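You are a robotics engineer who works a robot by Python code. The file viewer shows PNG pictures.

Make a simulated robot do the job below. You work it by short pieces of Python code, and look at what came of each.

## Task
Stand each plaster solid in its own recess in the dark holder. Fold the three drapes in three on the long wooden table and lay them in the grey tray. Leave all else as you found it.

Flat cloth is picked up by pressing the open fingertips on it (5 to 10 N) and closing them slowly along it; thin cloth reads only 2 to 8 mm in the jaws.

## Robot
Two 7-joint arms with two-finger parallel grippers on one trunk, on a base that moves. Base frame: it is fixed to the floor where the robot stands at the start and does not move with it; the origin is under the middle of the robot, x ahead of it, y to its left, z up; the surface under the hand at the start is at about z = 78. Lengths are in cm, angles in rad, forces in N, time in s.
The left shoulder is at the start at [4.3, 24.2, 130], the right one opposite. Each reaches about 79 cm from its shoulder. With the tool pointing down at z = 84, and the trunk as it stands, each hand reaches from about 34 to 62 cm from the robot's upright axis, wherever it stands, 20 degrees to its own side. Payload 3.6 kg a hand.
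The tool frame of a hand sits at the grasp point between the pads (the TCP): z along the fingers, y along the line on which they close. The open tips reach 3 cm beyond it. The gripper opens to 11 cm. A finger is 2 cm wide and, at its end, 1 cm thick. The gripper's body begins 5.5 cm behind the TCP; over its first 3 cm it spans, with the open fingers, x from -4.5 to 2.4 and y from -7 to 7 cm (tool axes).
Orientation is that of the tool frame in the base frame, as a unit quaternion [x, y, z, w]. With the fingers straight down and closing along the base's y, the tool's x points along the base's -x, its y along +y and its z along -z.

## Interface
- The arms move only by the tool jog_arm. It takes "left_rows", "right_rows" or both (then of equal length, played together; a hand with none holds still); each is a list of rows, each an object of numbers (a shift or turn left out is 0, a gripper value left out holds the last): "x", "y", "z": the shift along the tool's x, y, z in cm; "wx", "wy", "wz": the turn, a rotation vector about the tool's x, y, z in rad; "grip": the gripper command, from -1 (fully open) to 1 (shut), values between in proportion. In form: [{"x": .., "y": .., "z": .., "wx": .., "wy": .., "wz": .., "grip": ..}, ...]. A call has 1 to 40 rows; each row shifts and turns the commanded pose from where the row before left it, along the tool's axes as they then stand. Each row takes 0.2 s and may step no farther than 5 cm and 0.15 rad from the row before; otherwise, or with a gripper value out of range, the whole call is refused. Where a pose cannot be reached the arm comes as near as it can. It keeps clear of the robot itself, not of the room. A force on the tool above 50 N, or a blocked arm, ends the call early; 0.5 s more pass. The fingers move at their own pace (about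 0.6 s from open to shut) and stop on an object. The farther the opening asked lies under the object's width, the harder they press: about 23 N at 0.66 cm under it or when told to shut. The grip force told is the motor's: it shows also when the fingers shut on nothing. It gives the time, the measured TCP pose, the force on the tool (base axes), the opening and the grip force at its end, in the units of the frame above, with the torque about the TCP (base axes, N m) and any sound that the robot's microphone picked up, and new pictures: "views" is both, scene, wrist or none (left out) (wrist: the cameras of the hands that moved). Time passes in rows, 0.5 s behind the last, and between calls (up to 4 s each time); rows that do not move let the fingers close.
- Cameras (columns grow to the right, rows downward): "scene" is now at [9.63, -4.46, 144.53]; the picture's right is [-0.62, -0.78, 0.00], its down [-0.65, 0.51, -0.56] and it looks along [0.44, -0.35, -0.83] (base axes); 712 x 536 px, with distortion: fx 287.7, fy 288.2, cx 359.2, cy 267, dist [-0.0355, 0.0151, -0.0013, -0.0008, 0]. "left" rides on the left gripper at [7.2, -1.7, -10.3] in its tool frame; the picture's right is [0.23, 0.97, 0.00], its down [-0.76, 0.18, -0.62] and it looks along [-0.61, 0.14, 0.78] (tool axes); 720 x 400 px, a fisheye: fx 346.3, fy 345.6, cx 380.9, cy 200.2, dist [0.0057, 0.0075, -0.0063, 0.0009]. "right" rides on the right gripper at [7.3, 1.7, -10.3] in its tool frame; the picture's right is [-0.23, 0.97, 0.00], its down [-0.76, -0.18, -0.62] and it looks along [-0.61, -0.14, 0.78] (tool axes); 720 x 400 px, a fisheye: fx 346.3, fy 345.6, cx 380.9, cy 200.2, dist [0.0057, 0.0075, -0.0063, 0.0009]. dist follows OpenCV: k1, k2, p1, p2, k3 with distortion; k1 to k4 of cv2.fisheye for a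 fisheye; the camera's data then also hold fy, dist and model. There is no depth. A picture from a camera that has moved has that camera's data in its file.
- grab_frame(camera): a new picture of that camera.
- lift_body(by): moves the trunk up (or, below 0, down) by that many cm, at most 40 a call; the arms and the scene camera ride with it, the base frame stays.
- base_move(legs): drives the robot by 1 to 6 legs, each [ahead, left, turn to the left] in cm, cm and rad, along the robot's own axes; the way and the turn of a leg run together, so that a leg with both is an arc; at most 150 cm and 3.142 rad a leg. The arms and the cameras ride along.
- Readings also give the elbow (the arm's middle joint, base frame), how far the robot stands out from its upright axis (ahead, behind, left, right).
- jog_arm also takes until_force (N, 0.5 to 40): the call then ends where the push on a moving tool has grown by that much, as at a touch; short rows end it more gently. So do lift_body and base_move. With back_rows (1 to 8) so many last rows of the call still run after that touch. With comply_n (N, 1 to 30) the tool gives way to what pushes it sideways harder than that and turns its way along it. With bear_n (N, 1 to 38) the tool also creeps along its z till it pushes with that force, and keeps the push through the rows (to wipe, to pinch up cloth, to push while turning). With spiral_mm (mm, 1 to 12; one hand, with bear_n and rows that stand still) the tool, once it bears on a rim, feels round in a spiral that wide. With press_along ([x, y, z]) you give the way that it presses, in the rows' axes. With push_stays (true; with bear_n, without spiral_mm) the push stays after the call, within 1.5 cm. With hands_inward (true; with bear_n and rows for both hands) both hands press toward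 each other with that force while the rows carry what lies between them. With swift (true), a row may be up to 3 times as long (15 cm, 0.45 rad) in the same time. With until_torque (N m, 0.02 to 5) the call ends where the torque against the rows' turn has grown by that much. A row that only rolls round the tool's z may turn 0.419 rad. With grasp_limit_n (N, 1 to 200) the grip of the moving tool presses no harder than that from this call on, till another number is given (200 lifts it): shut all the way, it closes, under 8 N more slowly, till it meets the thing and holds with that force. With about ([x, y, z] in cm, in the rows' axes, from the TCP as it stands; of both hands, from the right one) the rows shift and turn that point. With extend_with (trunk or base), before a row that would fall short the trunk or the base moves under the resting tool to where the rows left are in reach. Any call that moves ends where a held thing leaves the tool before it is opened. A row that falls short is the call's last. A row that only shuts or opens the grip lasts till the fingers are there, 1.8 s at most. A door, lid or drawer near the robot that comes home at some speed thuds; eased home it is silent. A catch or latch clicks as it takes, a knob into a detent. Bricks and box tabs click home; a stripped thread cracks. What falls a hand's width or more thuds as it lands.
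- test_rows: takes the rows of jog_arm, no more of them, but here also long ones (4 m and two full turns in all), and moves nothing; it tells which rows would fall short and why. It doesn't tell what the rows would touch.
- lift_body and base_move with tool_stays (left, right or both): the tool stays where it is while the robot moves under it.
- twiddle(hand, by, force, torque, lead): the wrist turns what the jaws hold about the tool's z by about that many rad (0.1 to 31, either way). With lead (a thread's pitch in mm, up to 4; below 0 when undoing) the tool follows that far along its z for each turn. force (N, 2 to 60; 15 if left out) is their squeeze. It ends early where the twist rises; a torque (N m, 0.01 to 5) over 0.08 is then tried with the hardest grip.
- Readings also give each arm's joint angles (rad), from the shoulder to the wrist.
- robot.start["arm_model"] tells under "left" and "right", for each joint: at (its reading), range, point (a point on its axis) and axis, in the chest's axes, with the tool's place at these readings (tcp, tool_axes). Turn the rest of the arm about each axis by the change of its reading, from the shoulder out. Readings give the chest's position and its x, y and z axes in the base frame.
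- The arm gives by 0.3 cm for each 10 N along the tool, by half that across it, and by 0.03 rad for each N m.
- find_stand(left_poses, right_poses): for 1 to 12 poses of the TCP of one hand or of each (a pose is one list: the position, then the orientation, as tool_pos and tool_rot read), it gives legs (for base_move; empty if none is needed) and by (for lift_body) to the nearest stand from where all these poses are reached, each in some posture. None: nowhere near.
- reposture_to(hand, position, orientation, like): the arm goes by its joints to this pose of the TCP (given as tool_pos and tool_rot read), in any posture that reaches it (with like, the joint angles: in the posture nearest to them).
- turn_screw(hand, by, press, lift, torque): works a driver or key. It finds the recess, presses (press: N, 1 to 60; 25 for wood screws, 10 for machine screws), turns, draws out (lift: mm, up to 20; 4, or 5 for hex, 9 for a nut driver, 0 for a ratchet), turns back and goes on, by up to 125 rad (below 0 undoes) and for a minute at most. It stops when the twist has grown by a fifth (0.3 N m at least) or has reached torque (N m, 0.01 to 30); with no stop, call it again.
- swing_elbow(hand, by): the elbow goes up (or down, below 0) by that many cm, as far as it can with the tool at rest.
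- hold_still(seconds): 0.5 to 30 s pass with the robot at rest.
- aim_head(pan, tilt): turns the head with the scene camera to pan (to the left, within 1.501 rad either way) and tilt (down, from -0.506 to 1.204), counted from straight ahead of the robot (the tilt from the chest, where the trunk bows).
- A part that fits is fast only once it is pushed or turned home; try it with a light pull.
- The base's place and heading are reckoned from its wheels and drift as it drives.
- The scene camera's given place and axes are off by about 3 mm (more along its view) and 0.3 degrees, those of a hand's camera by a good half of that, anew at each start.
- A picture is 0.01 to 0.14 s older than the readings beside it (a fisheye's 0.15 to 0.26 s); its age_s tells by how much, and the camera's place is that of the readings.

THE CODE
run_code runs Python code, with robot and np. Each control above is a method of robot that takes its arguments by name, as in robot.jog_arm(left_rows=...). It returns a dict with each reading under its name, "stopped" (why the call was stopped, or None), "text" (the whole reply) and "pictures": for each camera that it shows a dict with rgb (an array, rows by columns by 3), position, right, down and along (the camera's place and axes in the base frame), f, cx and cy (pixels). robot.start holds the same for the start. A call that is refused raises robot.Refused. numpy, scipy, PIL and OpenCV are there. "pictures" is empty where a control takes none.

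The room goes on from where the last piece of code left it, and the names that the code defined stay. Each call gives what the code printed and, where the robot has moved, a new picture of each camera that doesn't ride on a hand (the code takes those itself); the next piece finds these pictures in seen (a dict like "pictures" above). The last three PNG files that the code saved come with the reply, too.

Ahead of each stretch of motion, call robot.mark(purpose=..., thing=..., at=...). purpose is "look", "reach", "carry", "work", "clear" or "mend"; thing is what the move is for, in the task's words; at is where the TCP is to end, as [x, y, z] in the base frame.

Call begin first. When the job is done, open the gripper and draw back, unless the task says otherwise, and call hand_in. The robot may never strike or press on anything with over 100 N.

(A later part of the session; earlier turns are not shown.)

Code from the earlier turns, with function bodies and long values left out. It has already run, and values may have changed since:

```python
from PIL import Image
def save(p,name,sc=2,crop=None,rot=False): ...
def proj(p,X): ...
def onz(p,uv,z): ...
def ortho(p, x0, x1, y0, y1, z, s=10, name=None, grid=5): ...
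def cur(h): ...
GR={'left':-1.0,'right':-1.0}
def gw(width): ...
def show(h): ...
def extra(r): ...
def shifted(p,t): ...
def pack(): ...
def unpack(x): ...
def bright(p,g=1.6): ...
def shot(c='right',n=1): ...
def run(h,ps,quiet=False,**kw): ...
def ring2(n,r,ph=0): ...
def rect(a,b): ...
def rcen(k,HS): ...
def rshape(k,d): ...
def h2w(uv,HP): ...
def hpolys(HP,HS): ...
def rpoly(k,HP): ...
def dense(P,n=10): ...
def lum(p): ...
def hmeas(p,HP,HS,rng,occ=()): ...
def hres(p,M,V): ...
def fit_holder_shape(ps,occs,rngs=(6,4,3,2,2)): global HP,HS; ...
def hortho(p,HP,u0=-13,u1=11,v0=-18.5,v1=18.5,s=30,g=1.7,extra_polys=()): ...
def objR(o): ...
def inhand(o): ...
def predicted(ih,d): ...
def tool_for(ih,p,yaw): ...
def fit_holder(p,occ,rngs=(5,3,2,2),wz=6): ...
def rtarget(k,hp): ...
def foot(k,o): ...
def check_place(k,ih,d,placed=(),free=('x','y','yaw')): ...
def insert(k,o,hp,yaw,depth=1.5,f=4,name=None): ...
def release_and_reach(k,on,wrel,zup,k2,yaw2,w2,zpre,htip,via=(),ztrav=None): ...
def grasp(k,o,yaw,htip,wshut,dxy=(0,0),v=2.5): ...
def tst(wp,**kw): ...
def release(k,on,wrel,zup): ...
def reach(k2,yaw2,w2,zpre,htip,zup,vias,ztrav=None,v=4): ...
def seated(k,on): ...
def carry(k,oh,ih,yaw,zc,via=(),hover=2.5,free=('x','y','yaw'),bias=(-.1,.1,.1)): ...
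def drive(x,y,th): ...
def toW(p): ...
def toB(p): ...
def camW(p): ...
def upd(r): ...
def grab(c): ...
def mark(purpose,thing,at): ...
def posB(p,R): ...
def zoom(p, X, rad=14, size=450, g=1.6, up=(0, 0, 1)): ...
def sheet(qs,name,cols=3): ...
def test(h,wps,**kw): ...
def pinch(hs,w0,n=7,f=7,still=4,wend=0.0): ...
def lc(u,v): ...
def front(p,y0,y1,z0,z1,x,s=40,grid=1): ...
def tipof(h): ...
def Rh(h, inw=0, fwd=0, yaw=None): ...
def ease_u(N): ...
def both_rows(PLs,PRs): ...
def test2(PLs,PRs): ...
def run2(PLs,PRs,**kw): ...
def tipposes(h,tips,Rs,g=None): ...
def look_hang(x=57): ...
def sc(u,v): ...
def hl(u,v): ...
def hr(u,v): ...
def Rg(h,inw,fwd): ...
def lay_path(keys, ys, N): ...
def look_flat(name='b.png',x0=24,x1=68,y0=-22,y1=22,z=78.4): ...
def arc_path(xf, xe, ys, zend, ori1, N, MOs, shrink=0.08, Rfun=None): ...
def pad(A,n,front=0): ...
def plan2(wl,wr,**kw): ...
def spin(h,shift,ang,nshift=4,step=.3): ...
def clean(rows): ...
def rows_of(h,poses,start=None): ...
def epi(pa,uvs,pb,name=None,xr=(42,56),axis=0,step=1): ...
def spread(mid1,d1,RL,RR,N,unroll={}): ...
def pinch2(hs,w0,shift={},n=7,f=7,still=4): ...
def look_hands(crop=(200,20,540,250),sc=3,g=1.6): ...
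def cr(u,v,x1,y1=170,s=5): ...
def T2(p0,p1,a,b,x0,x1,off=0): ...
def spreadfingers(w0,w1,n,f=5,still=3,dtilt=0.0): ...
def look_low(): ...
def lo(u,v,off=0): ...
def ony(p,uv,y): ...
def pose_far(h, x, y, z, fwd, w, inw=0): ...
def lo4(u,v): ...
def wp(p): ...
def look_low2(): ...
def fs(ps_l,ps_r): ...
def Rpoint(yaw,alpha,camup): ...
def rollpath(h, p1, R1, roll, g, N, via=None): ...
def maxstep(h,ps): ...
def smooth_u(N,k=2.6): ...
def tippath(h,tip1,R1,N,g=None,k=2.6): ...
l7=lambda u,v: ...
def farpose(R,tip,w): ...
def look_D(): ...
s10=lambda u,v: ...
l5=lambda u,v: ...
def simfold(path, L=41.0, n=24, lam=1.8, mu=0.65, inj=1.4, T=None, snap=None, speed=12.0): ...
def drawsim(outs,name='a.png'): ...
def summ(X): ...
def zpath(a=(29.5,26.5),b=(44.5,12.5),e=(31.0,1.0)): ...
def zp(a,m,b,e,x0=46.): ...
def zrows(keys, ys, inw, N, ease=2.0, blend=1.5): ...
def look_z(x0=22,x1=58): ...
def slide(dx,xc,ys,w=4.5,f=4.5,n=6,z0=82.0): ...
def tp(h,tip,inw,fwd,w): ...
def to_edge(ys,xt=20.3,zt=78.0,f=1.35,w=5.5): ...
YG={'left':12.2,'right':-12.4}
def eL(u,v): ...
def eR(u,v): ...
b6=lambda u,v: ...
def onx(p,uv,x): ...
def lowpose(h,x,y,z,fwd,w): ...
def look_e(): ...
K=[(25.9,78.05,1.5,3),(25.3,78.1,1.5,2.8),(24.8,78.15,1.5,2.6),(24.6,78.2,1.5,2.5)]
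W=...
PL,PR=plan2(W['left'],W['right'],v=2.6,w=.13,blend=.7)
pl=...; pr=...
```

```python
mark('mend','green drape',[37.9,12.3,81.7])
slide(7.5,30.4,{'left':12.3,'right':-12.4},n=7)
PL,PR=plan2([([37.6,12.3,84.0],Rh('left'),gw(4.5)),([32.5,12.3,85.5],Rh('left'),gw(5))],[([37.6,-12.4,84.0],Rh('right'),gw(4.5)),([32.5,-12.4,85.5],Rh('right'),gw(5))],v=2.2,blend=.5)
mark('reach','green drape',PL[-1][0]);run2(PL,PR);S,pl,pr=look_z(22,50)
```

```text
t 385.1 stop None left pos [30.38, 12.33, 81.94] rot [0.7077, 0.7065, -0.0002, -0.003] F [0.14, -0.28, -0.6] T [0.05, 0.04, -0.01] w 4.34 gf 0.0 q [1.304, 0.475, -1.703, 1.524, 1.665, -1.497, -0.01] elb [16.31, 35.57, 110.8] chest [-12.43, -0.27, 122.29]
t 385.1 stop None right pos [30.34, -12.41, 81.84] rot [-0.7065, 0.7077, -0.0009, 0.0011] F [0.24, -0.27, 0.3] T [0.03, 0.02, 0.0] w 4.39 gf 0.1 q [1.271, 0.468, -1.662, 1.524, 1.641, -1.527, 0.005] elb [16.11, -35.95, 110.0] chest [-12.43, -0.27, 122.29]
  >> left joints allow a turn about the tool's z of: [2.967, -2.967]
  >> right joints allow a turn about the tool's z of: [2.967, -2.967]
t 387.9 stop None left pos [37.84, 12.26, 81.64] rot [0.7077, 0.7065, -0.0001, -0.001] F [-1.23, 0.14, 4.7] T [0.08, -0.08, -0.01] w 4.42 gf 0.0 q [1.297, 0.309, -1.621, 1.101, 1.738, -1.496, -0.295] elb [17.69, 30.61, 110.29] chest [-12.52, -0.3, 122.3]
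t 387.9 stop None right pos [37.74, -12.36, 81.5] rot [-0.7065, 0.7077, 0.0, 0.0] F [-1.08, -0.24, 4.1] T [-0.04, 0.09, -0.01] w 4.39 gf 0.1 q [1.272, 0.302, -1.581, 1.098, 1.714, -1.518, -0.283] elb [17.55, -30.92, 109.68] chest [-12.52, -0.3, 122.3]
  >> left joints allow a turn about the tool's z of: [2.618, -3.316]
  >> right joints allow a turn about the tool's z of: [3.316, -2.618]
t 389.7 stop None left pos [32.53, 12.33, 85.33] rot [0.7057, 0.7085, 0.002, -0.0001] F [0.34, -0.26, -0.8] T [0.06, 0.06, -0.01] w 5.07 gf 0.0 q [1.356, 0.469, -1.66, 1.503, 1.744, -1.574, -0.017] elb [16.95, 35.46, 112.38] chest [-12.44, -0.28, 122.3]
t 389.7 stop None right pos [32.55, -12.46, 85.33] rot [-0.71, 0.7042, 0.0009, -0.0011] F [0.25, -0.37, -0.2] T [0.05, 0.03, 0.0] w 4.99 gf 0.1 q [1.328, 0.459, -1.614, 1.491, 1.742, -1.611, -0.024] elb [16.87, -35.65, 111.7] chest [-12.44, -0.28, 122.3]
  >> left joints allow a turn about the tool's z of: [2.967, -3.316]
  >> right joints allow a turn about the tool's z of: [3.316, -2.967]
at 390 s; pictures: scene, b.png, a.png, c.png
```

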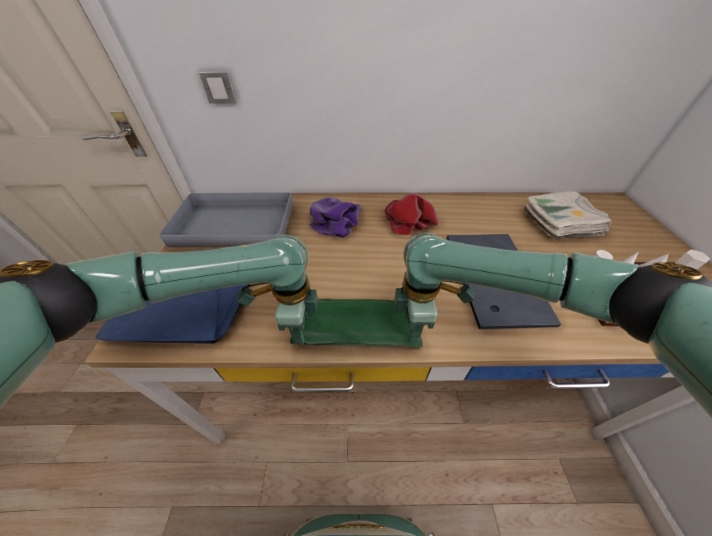

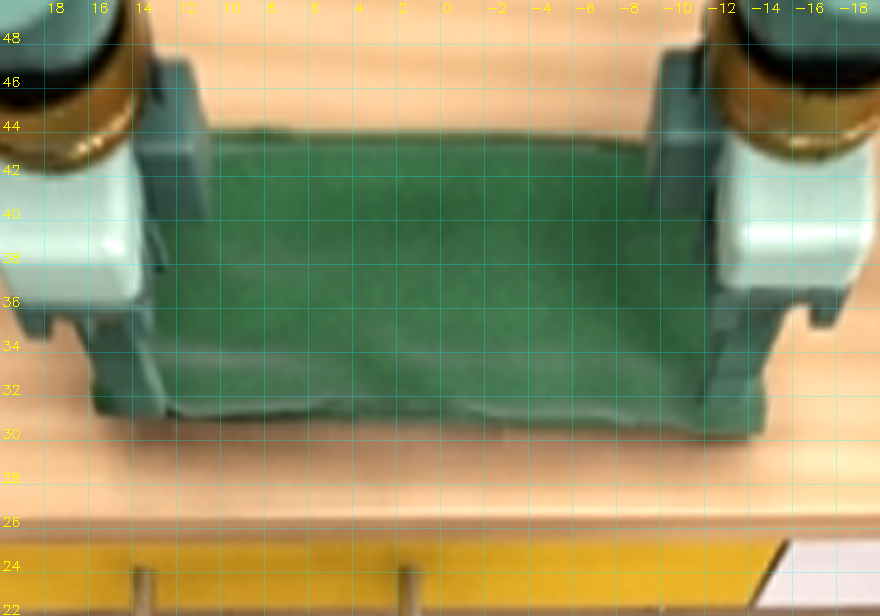

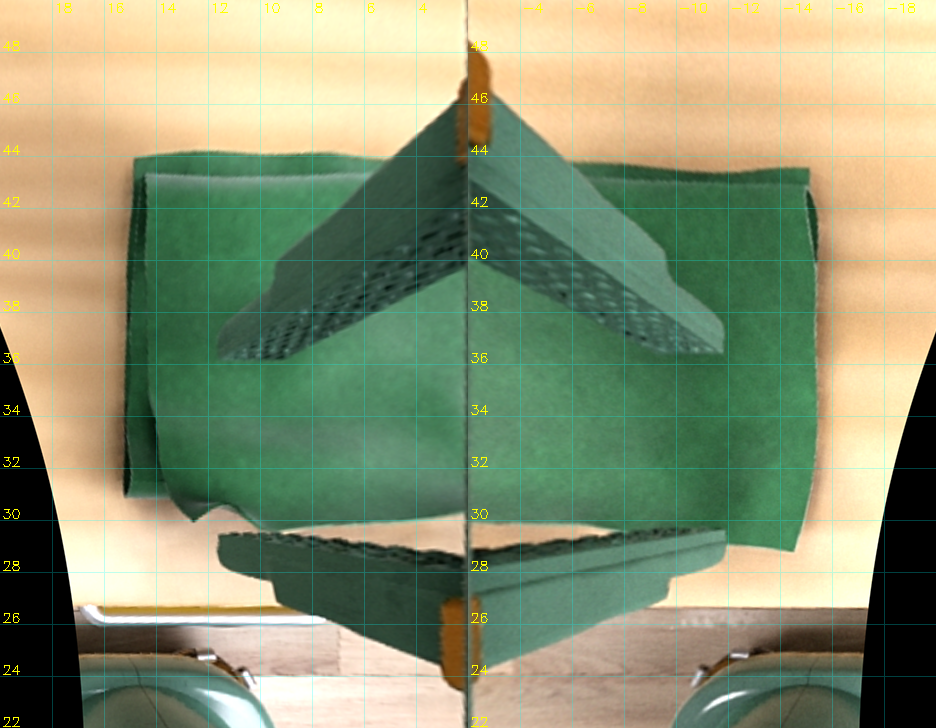

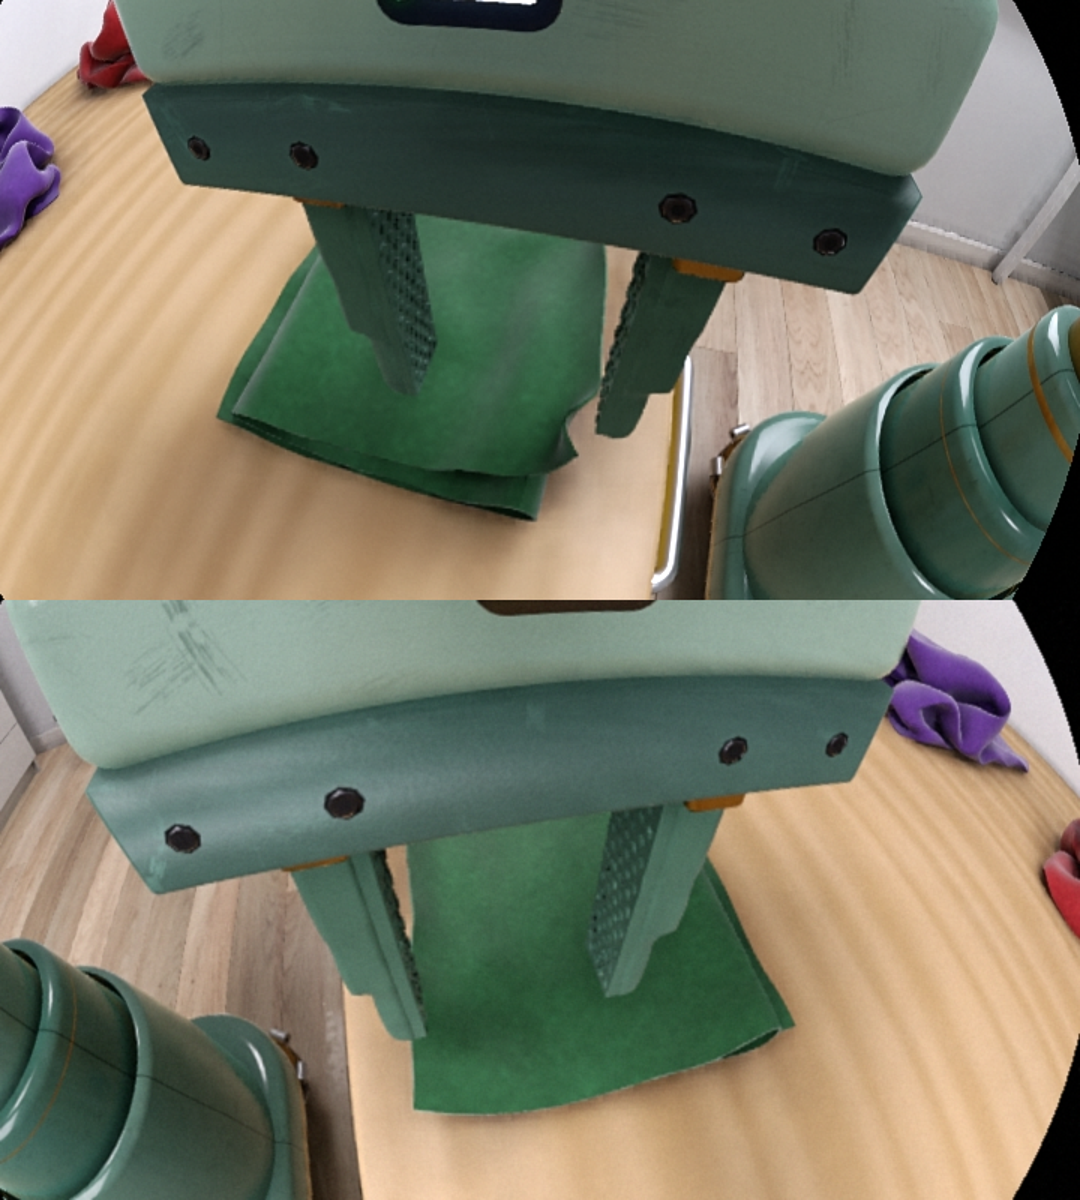

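```python
def close_far(w0,w1,n,f=4,still=3,shut=False,dtilt=0):
    kw={}
    for h in('left','right'):
        R=cur(h)[1];s=R.inv().apply([(w0-w1)/2,0,0])/n;w=R.inv().apply([0,-dtilt,0])/n
        kw[h+'_rows']=[{'grip':gw(w0)}]*still+[{'x':float(s[0]),'y':float(s[1]),'wx':float(w[0]),'wy':float(w[1]),'grip':gw(w0+(w1-w0)*(i+1)/n)} for i in range(n)]+([{'grip':1.0}] if shut else [])
    r=upd(robot.jog_arm(bear_n=f,**kw))
    for h in('left','right'): GR[h]=1.0 if shut else gw(w1);show(h)
    extra(r)
PL,PR=plan2([([31.75,11.6,81.9],Rh('left',0,.03),gw(5))],[([31.3,-12.4,81.8],Rh('right',0,.03),gw(5))],v=1.6)
mark('reach','green drape',PL[-1][0]);run2(PL,PR)
close_far(5,2.2,5)
def look_c():
    pl=shot('left',4);pr=shot('right',4)
    a=np.vstack([bright(pl,2.2)['rgb'][50:190,280:500][::-1,::-1],bright(pr,2.0)['rgb'][50:190,260:480][::-1,::-1]])
    Image.fromarray(a).resize((1100,1400),Image.LANCZOS).save('c.png')
    S=shot('scene',6);c=proj(S,(tipof('left')+tipof('right'))/2)[0].astype(int);save(bright(S,2.0),'b.png',6,crop=(c[0]-90,c[1]-60,c[0]+90,c[1]+40));return S,pl,pr
S,pl,pr=look_c()
```

```text
t 391.7 stop None left pos [31.69, 11.57, 81.94] rot [0.7076, 0.7065, 0.0096, 0.0094] F [-0.42, -0.66, -0.8] T [0.1, -0.04, -0.01] w 5.07 gf 0.1 q [1.286, 0.443, -1.672, 1.48, 1.632, -1.501, -0.023] elb [16.43, 34.68, 110.3] chest [-12.44, -0.27, 122.3]
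t 391.7 stop None right pos [31.37, -12.4, 81.85] rot [-0.7064, 0.7076, -0.0123, 0.0108] F [0.03, -0.2, -0.1] T [0.03, 0.0, 0.01] w 4.99 gf 0.1 q [1.255, 0.461, -1.634, 1.503, 1.606, -1.531, -0.005] elb [15.96, -35.67, 109.7] chest [-12.44, -0.27, 122.3]
  >> left joints allow a turn about the tool's z of: [2.967, -2.967]
  >> right joints allow a turn about the tool's z of: [2.967, -2.967]
t 393.7 stop None left pos [33.03, 11.55, 81.54] rot [0.7076, 0.7065, 0.0107, 0.0103] F [-1.43, 0.12, 3.0] T [0.05, -0.02, -0.01] w 2.03 gf 0.7 q [1.279, 0.415, -1.658, 1.401, 1.635, -1.489, -0.079] elb [16.65, 33.78, 110.0] chest [-12.51, -0.26, 122.3]
t 393.7 stop None right pos [32.7, -12.4, 81.44] rot [-0.7064, 0.7076, -0.0125, 0.0088] F [-1.28, -0.27, 4.0] T [0.03, 0.02, 0.0] w 2.16 gf 0.5 q [1.251, 0.429, -1.621, 1.421, 1.616, -1.522, -0.063] elb [16.26, -34.83, 109.41] chest [-12.51, -0.26, 122.3]
  >> left joints allow a turn about the tool's z of: [2.793, -3.142]
  >> right joints allow a turn about the tool's z of: [2.967, -2.793]
at 394 s; pictures: scene, c.png, b.png
```

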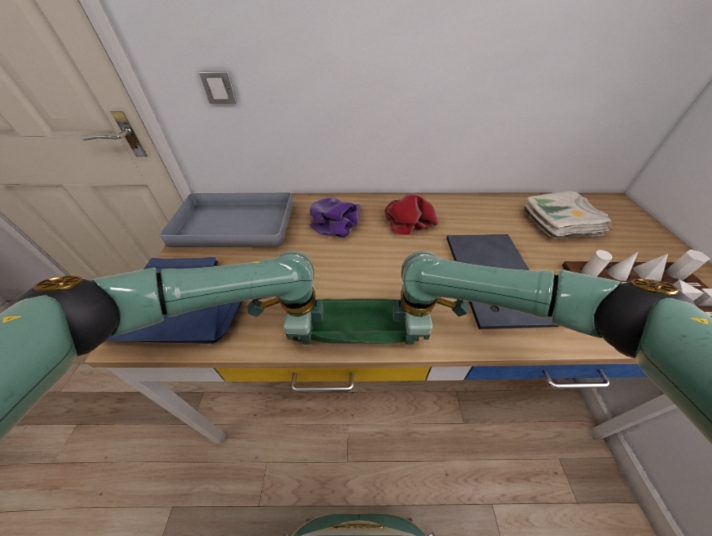

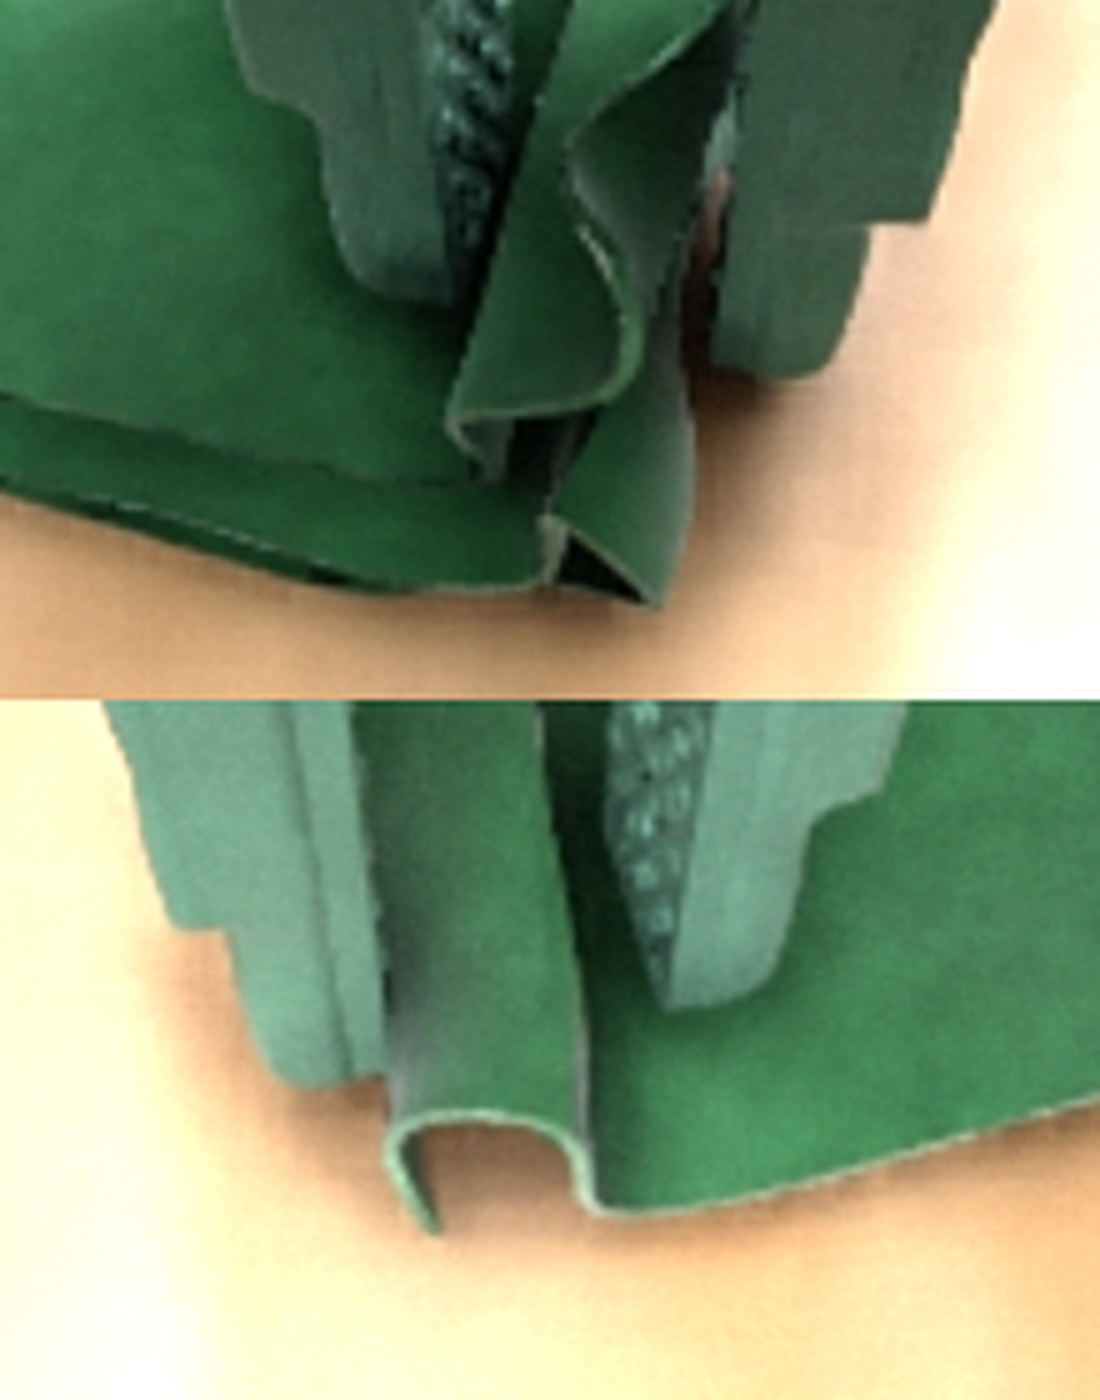

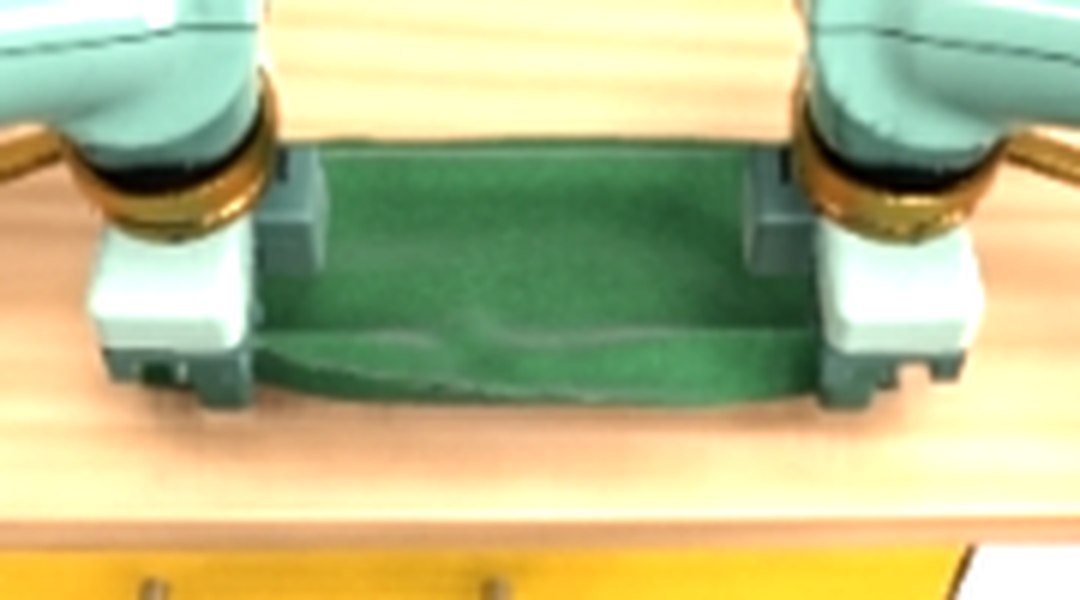

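```python
close_far(2.1,0.3,4,still=0,shut=True)
S,pl,pr=look_c()
```

```text
t 395.2 stop None left pos [33.93, 11.56, 81.55] rot [0.7086, 0.7055, 0.0096, 0.0094] F [-0.4, -0.05, 3.8] T [0.08, -0.03, -0.01] w 0.83 gf 23.3 q [1.281, 0.398, -1.648, 1.351, 1.651, -1.489, -0.117] elb [16.81, 33.31, 109.99] chest [-12.52, -0.27, 122.3]
t 395.2 stop None right pos [33.65, -12.39, 81.46] rot [-0.7065, 0.7076, -0.0115, 0.0088] F [-1.22, 0.04, 3.7] T [-0.0, 0.01, -0.01] w 0.73 gf 13.9 q [1.253, 0.41, -1.611, 1.37, 1.628, -1.52, -0.099] elb [16.46, -34.18, 109.39] chest [-12.52, -0.27, 122.3]
  >> left joints allow a turn about the tool's z of: [2.793, -3.142]
  >> right joints allow a turn about the tool's z of: [3.142, -2.793]
at 395 s; pictures: scene, c.png, b.png
```

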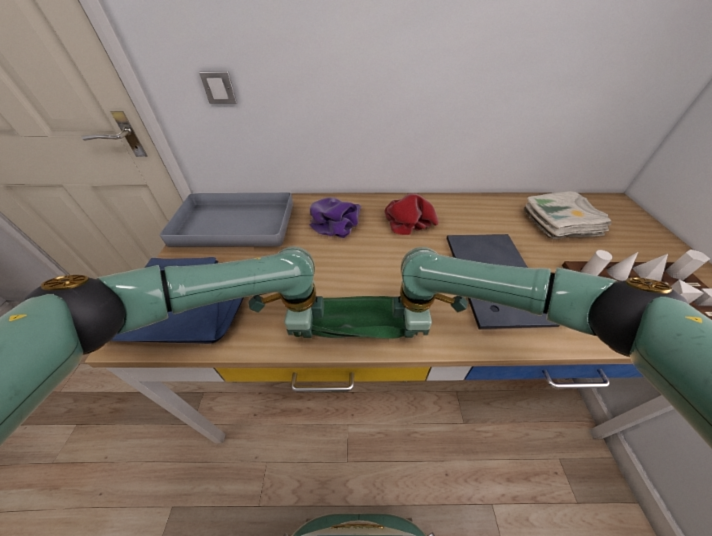

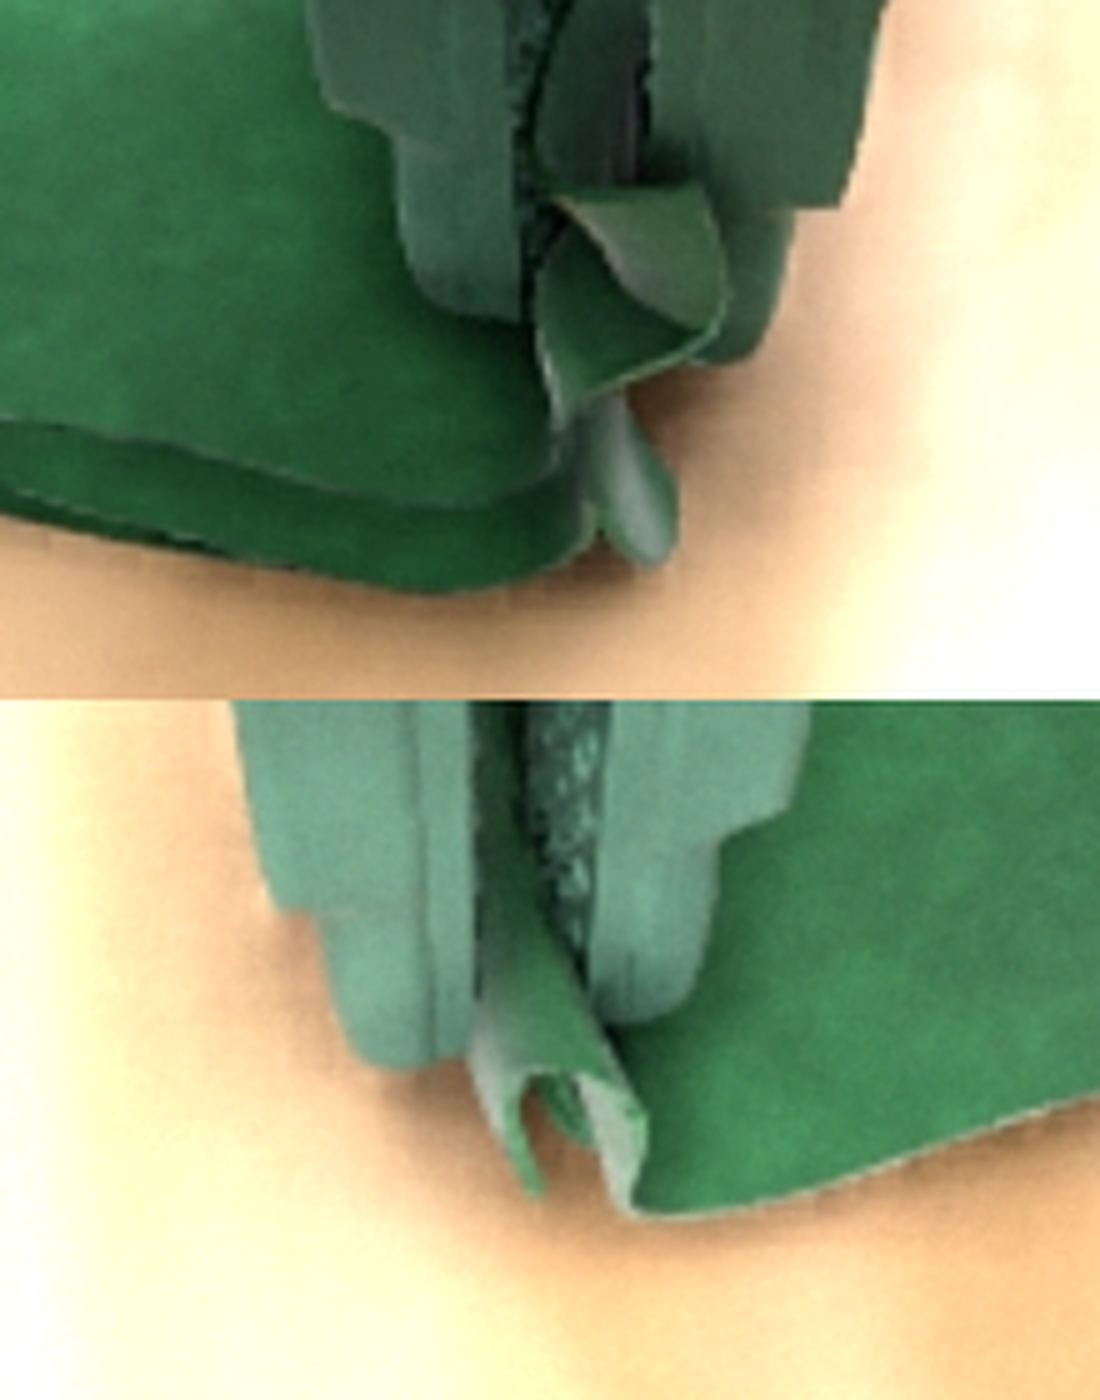

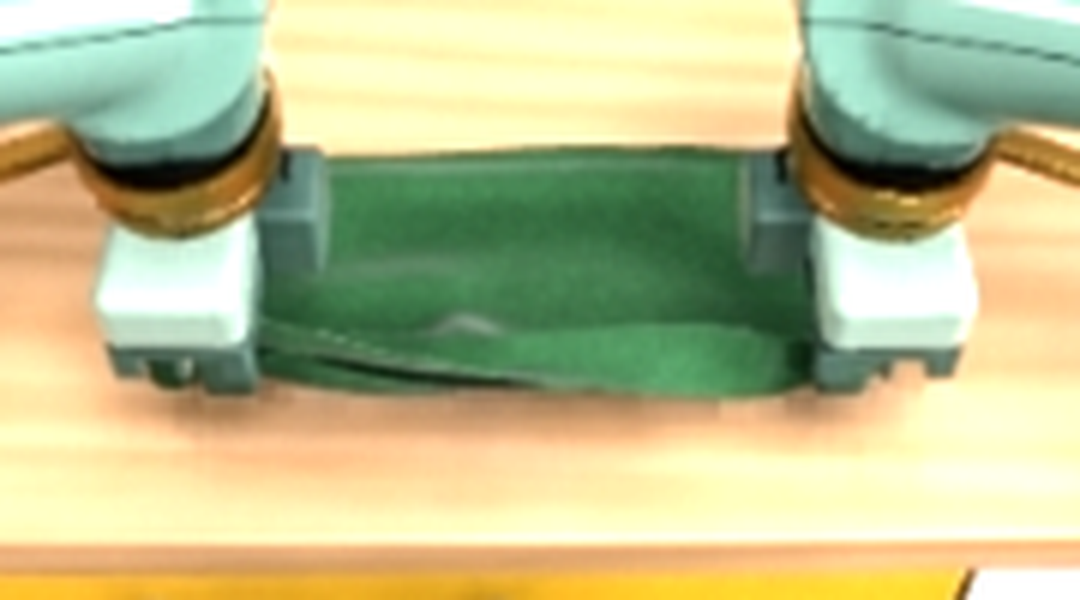

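```python
YC={'left':11.56,'right':-12.4}
PL,PR=zrows([(34.2,2.0,.1),(36,6.0,.25)],YC,{'left':0,'right':0},6)
if test2(PL,PR):
    mark('carry','green drape',PL[-1][0]);run2(PL,PR);S,pl,pr=look_c()
    a=np.vstack([bright(pl,2.2)['rgb'][0:190,250:520][::-1,::-1],bright(pr,2.0)['rgb'][0:190,250:520][::-1,::-1]])
    Image.fromarray(a).resize((1080,1520),Image.LANCZOS).save('c.png')
```

```text
6 rows: every row is in reach
t 396.8 stop None left pos [35.4, 11.67, 87.02] rot [0.701, 0.7021, 0.0889, 0.0884] F [-0.27, -0.24, -0.9] T [0.03, -0.02, -0.01] w 0.29 gf 22.5 q [1.36, 0.492, -1.648, 1.6, 1.459, -1.494, 0.084] elb [16.78, 36.05, 112.6] chest [-12.42, -0.27, 122.29]
t 396.8 stop None right pos [35.31, -12.43, 87.11] rot [-0.701, 0.7018, -0.0893, 0.09] F [-0.38, -0.15, -0.4] T [0.03, -0.05, 0.0] w 0.73 gf 13.2 q [1.328, 0.504, -1.604, 1.613, 1.447, -1.525, 0.08] elb [16.33, -36.95, 111.9] chest [-12.42, -0.27, 122.29]
  >> left joints allow a turn about the tool's z of: [2.967, -2.967]
  >> right joints allow a turn about the tool's z of: [2.967, -2.967]
at 397 s; pictures: scene, b.png, c.png
```

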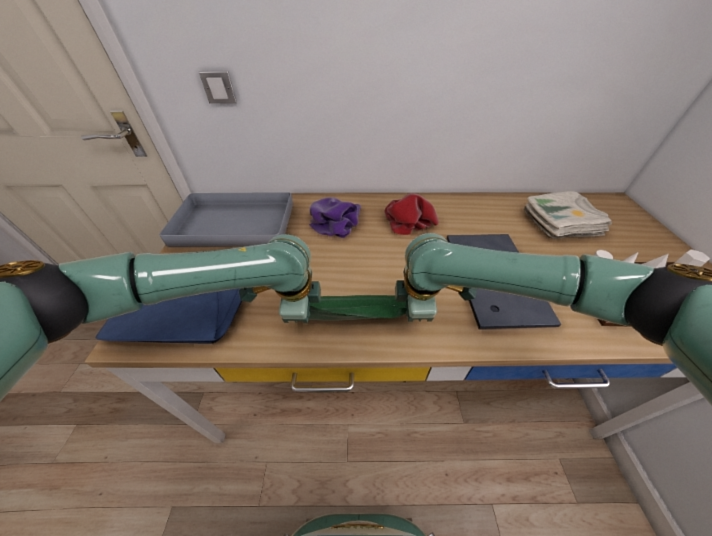

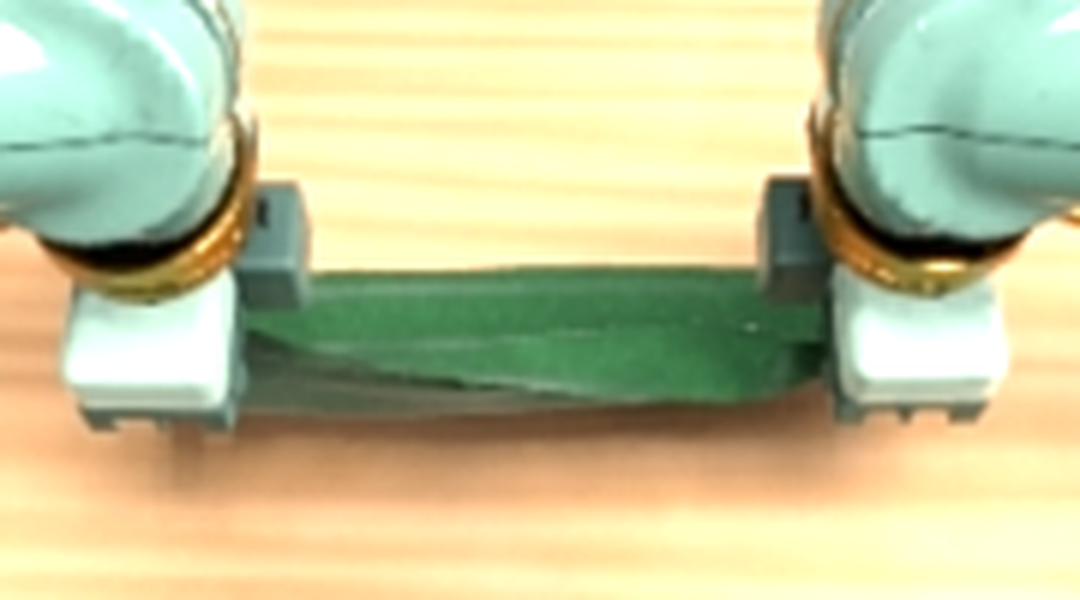

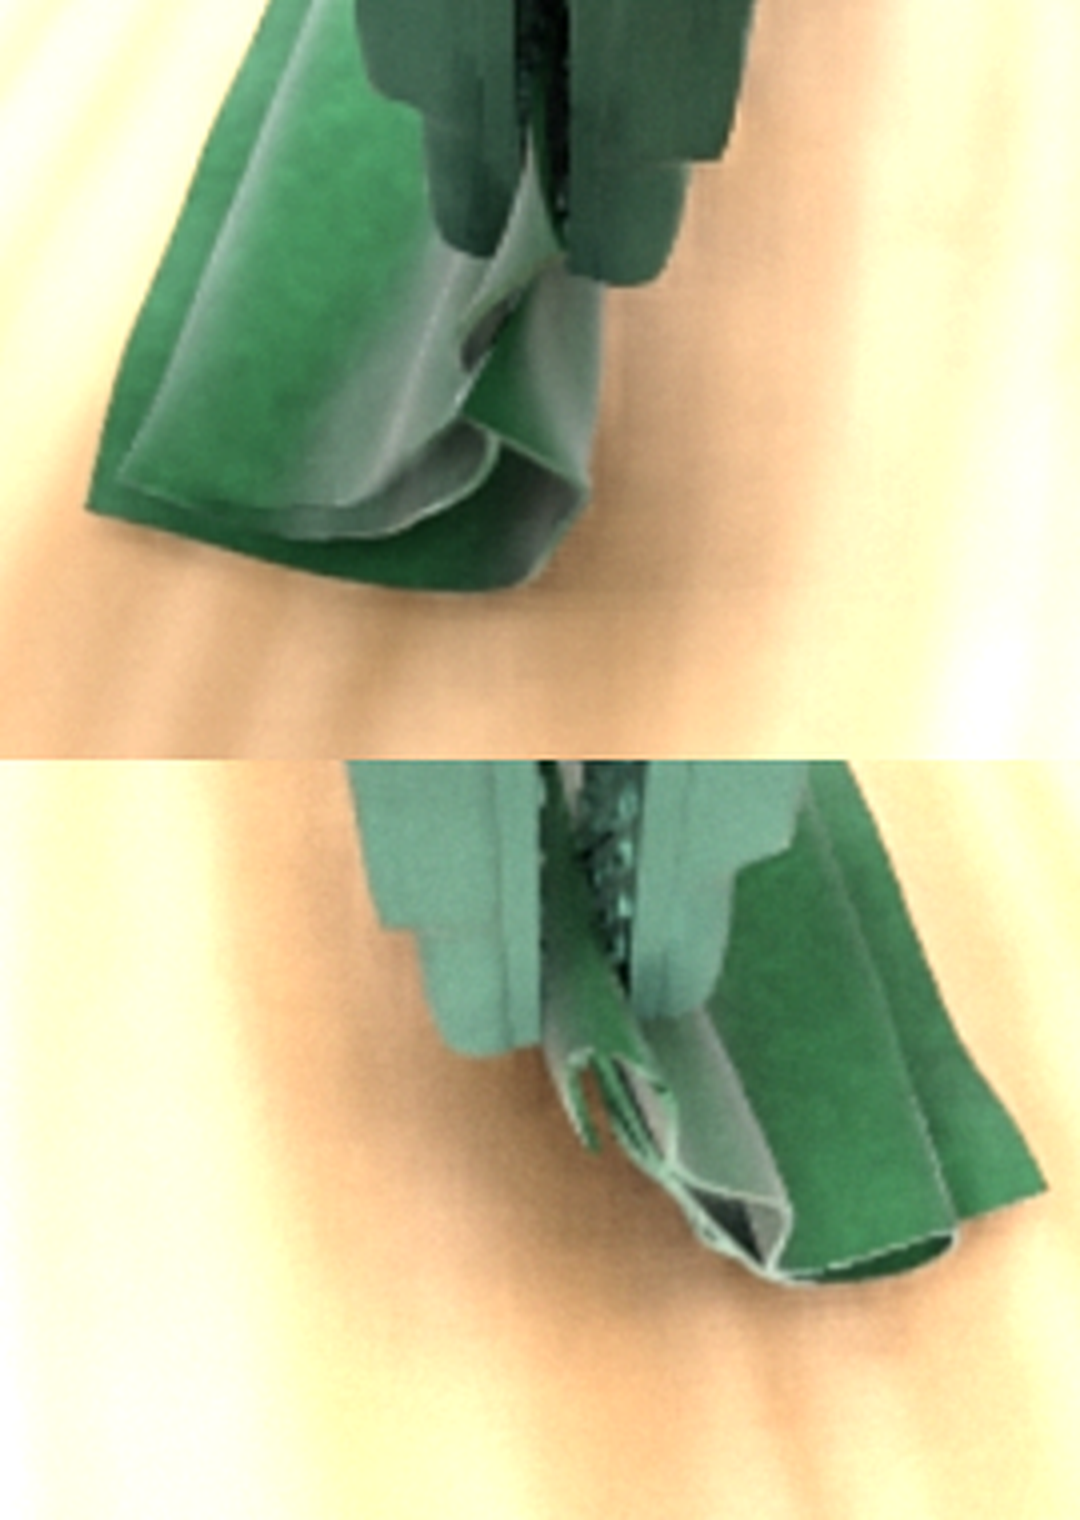

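```python
PL,PR=zrows([(39,11,.4),(41,20,.55)],{'left':11.65,'right':-12.45},{'left':0,'right':0},9)
if test2(PL,PR):
    mark('carry','green drape',PL[-1][0]);run2(PL,PR);S,pl,pr=look_c()
    a=np.vstack([bright(pl,2.0)['rgb'][0:190,220:520][::-1,::-1],bright(pr,1.8)['rgb'][0:190,250:550][::-1,::-1]])
    Image.fromarray(a).resize((1050,1330),Image.LANCZOS).save('c.png')
    ortho(bright(S,1.5),56,98,16,68,83.0,s=20,name='a.png',grid=2)
```

```text
9 rows: every row is in reach
t 399.0 stop None left pos [39.41, 11.62, 100.82] rot [0.6801, 0.6816, 0.1899, 0.1921] F [-0.33, -0.55, -0.9] T [0.06, -0.04, 0.02] w 0.31 gf 22.9 q [1.56, 0.557, -1.567, 1.792, 1.412, -1.63, 0.223] elb [17.21, 37.91, 118.49] chest [-12.43, -0.28, 122.29]
t 399.0 stop None right pos [39.36, -12.42, 100.82] rot [-0.6809, 0.6805, -0.1921, 0.1909] F [-0.77, -0.3, -0.5] T [0.05, -0.08, 0.02] w 0.7 gf 12.6 q [1.527, 0.562, -1.525, 1.798, 1.405, -1.667, 0.218] elb [17.16, -38.54, 117.71] chest [-12.43, -0.28, 122.29]
  >> left joints allow a turn about the tool's z of: [3.142, -2.793]
  >> right joints allow a turn about the tool's z of: [2.793, -3.142]
at 400 s; pictures: scene, b.png, c.png, a.png
```

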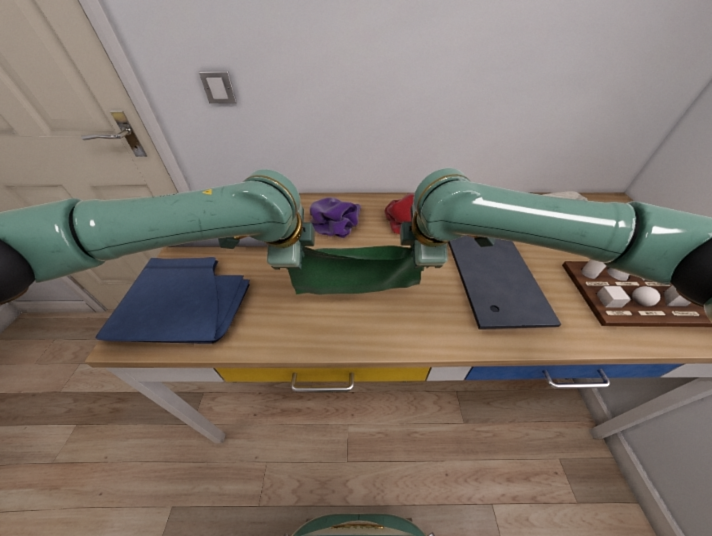

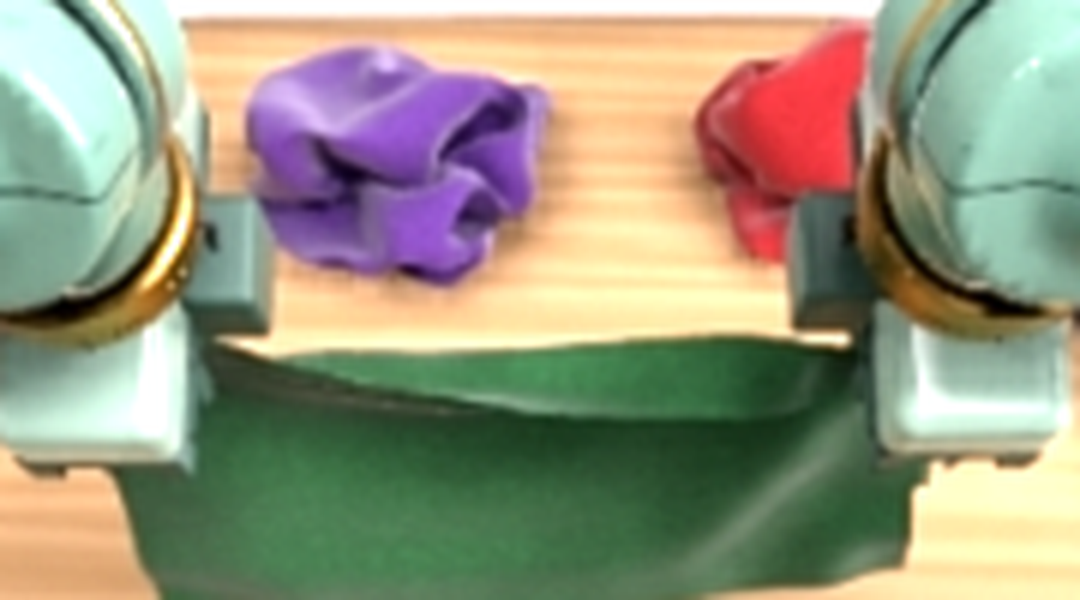

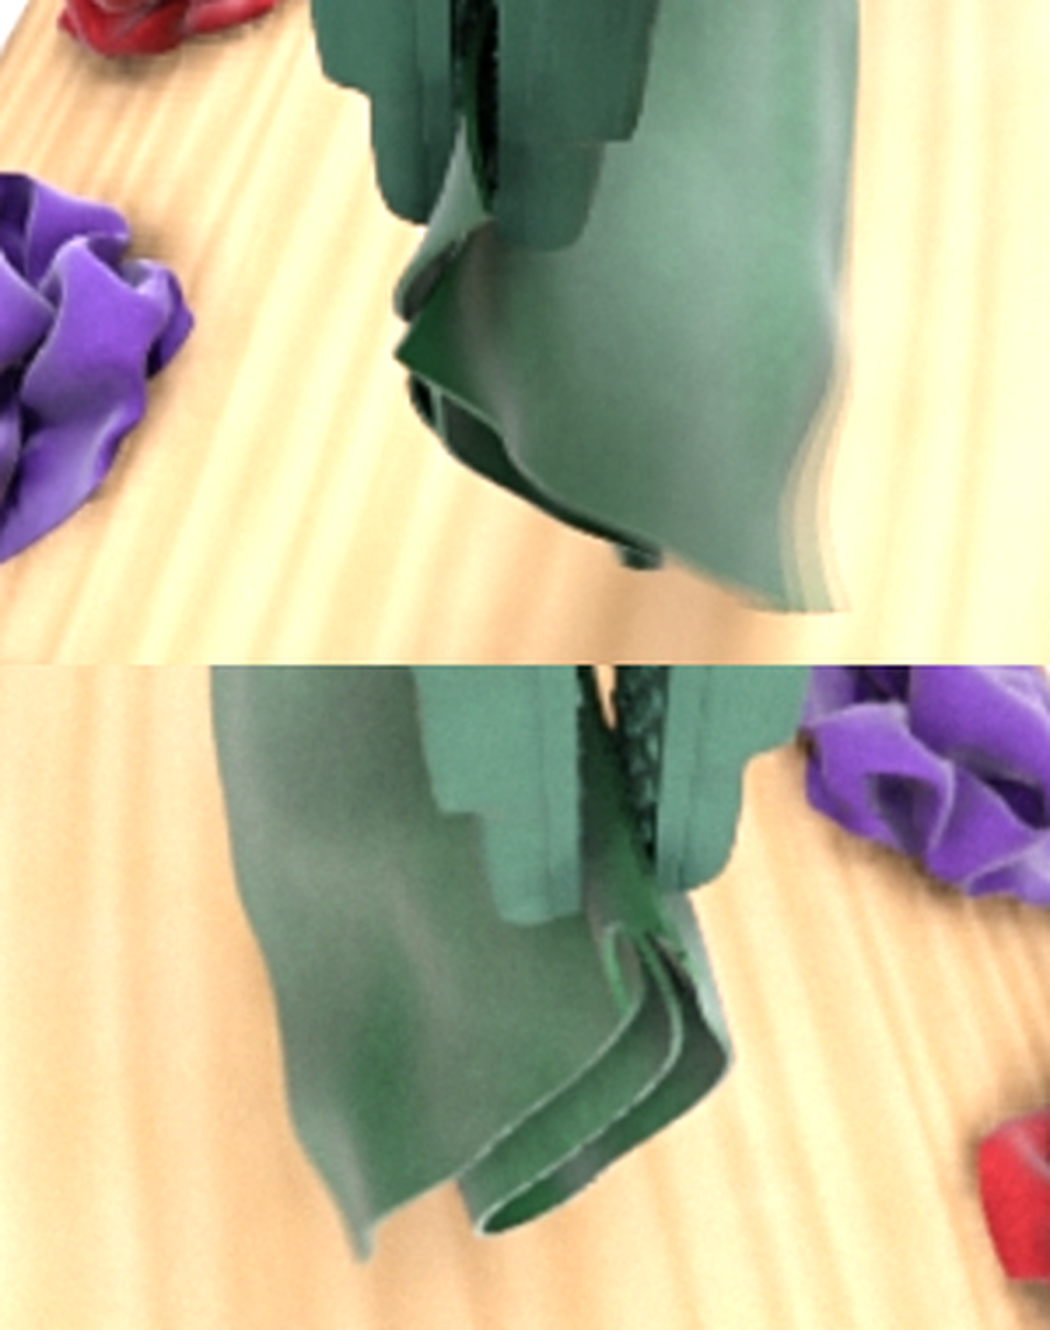

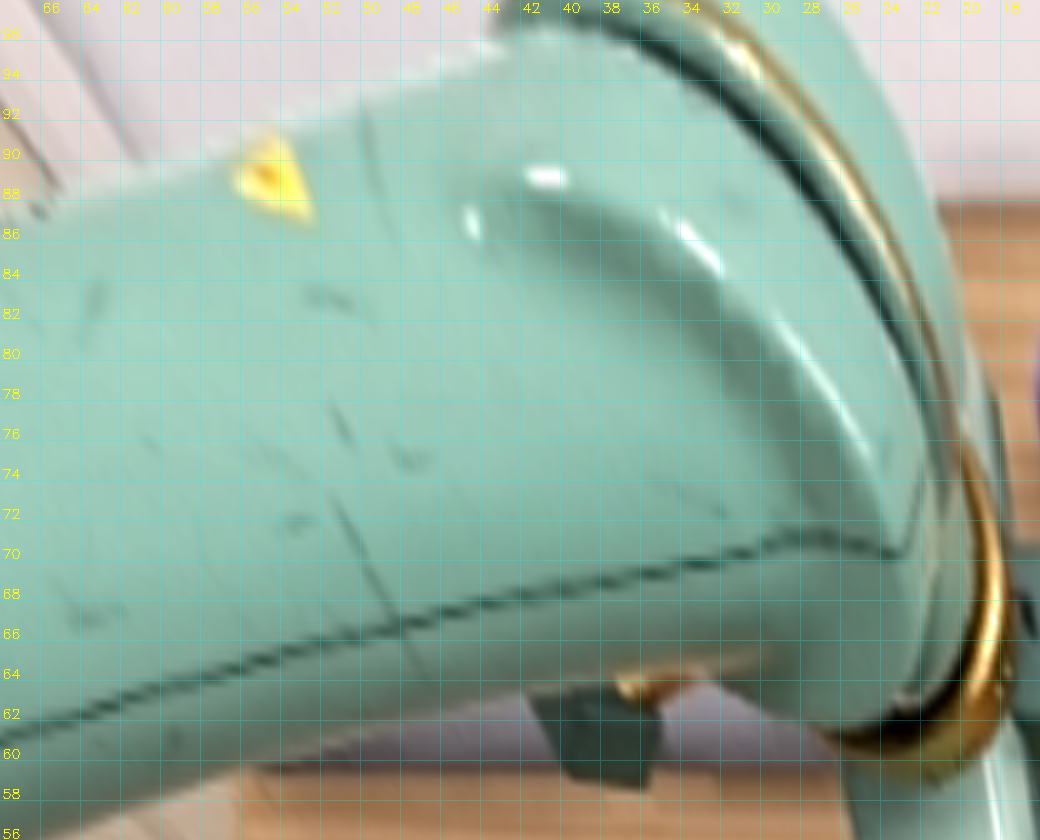

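```python
S=shot('scene',4);pl=shot('left',3);pr=shot('right',3)
print('leg foot',onz(S,(222,442),0),onz(S,(224,436),0),'leg top',onx(S,(112,370),30),onx(S,(137,381),30))
Image.fromarray(np.vstack([bright(pl,1.4)['rgb'][::-1,::-1],bright(pr,1.4)['rgb'][::-1,::-1]])).resize((1080,1200)).save('c.png')
save(bright(S,1.6),'a.png',3,crop=(60,330,460,536))
f=lambda p,R:[float(x) for x in np.r_[posB(p,R)[0],posB(p,R)[1]]]
L=[f(*tp('left',t,0,fw,0)[:2]) for t,fw in(([82,54.5,92],.8),([73.5,54.5,80],.42))];R_=[f(*tp('right',t,0,fw,0)[:2]) for t,fw in(([82,30.5,92],.8),([73.5,30.5,80],.42))]
print(robot.find_stand(left_poses=L,right_poses=R_)['text'])
```

```text
leg foot [[28.248 57.893  0.   ]] [[30.536 57.77   0.   ]] leg top [30.    64.381 66.047] [30.    61.722 59.069]
legs: [[30.0, 30.0, 0.0]]
by: -10.0
at 401 s; pictures: scene, c.png, a.png
```

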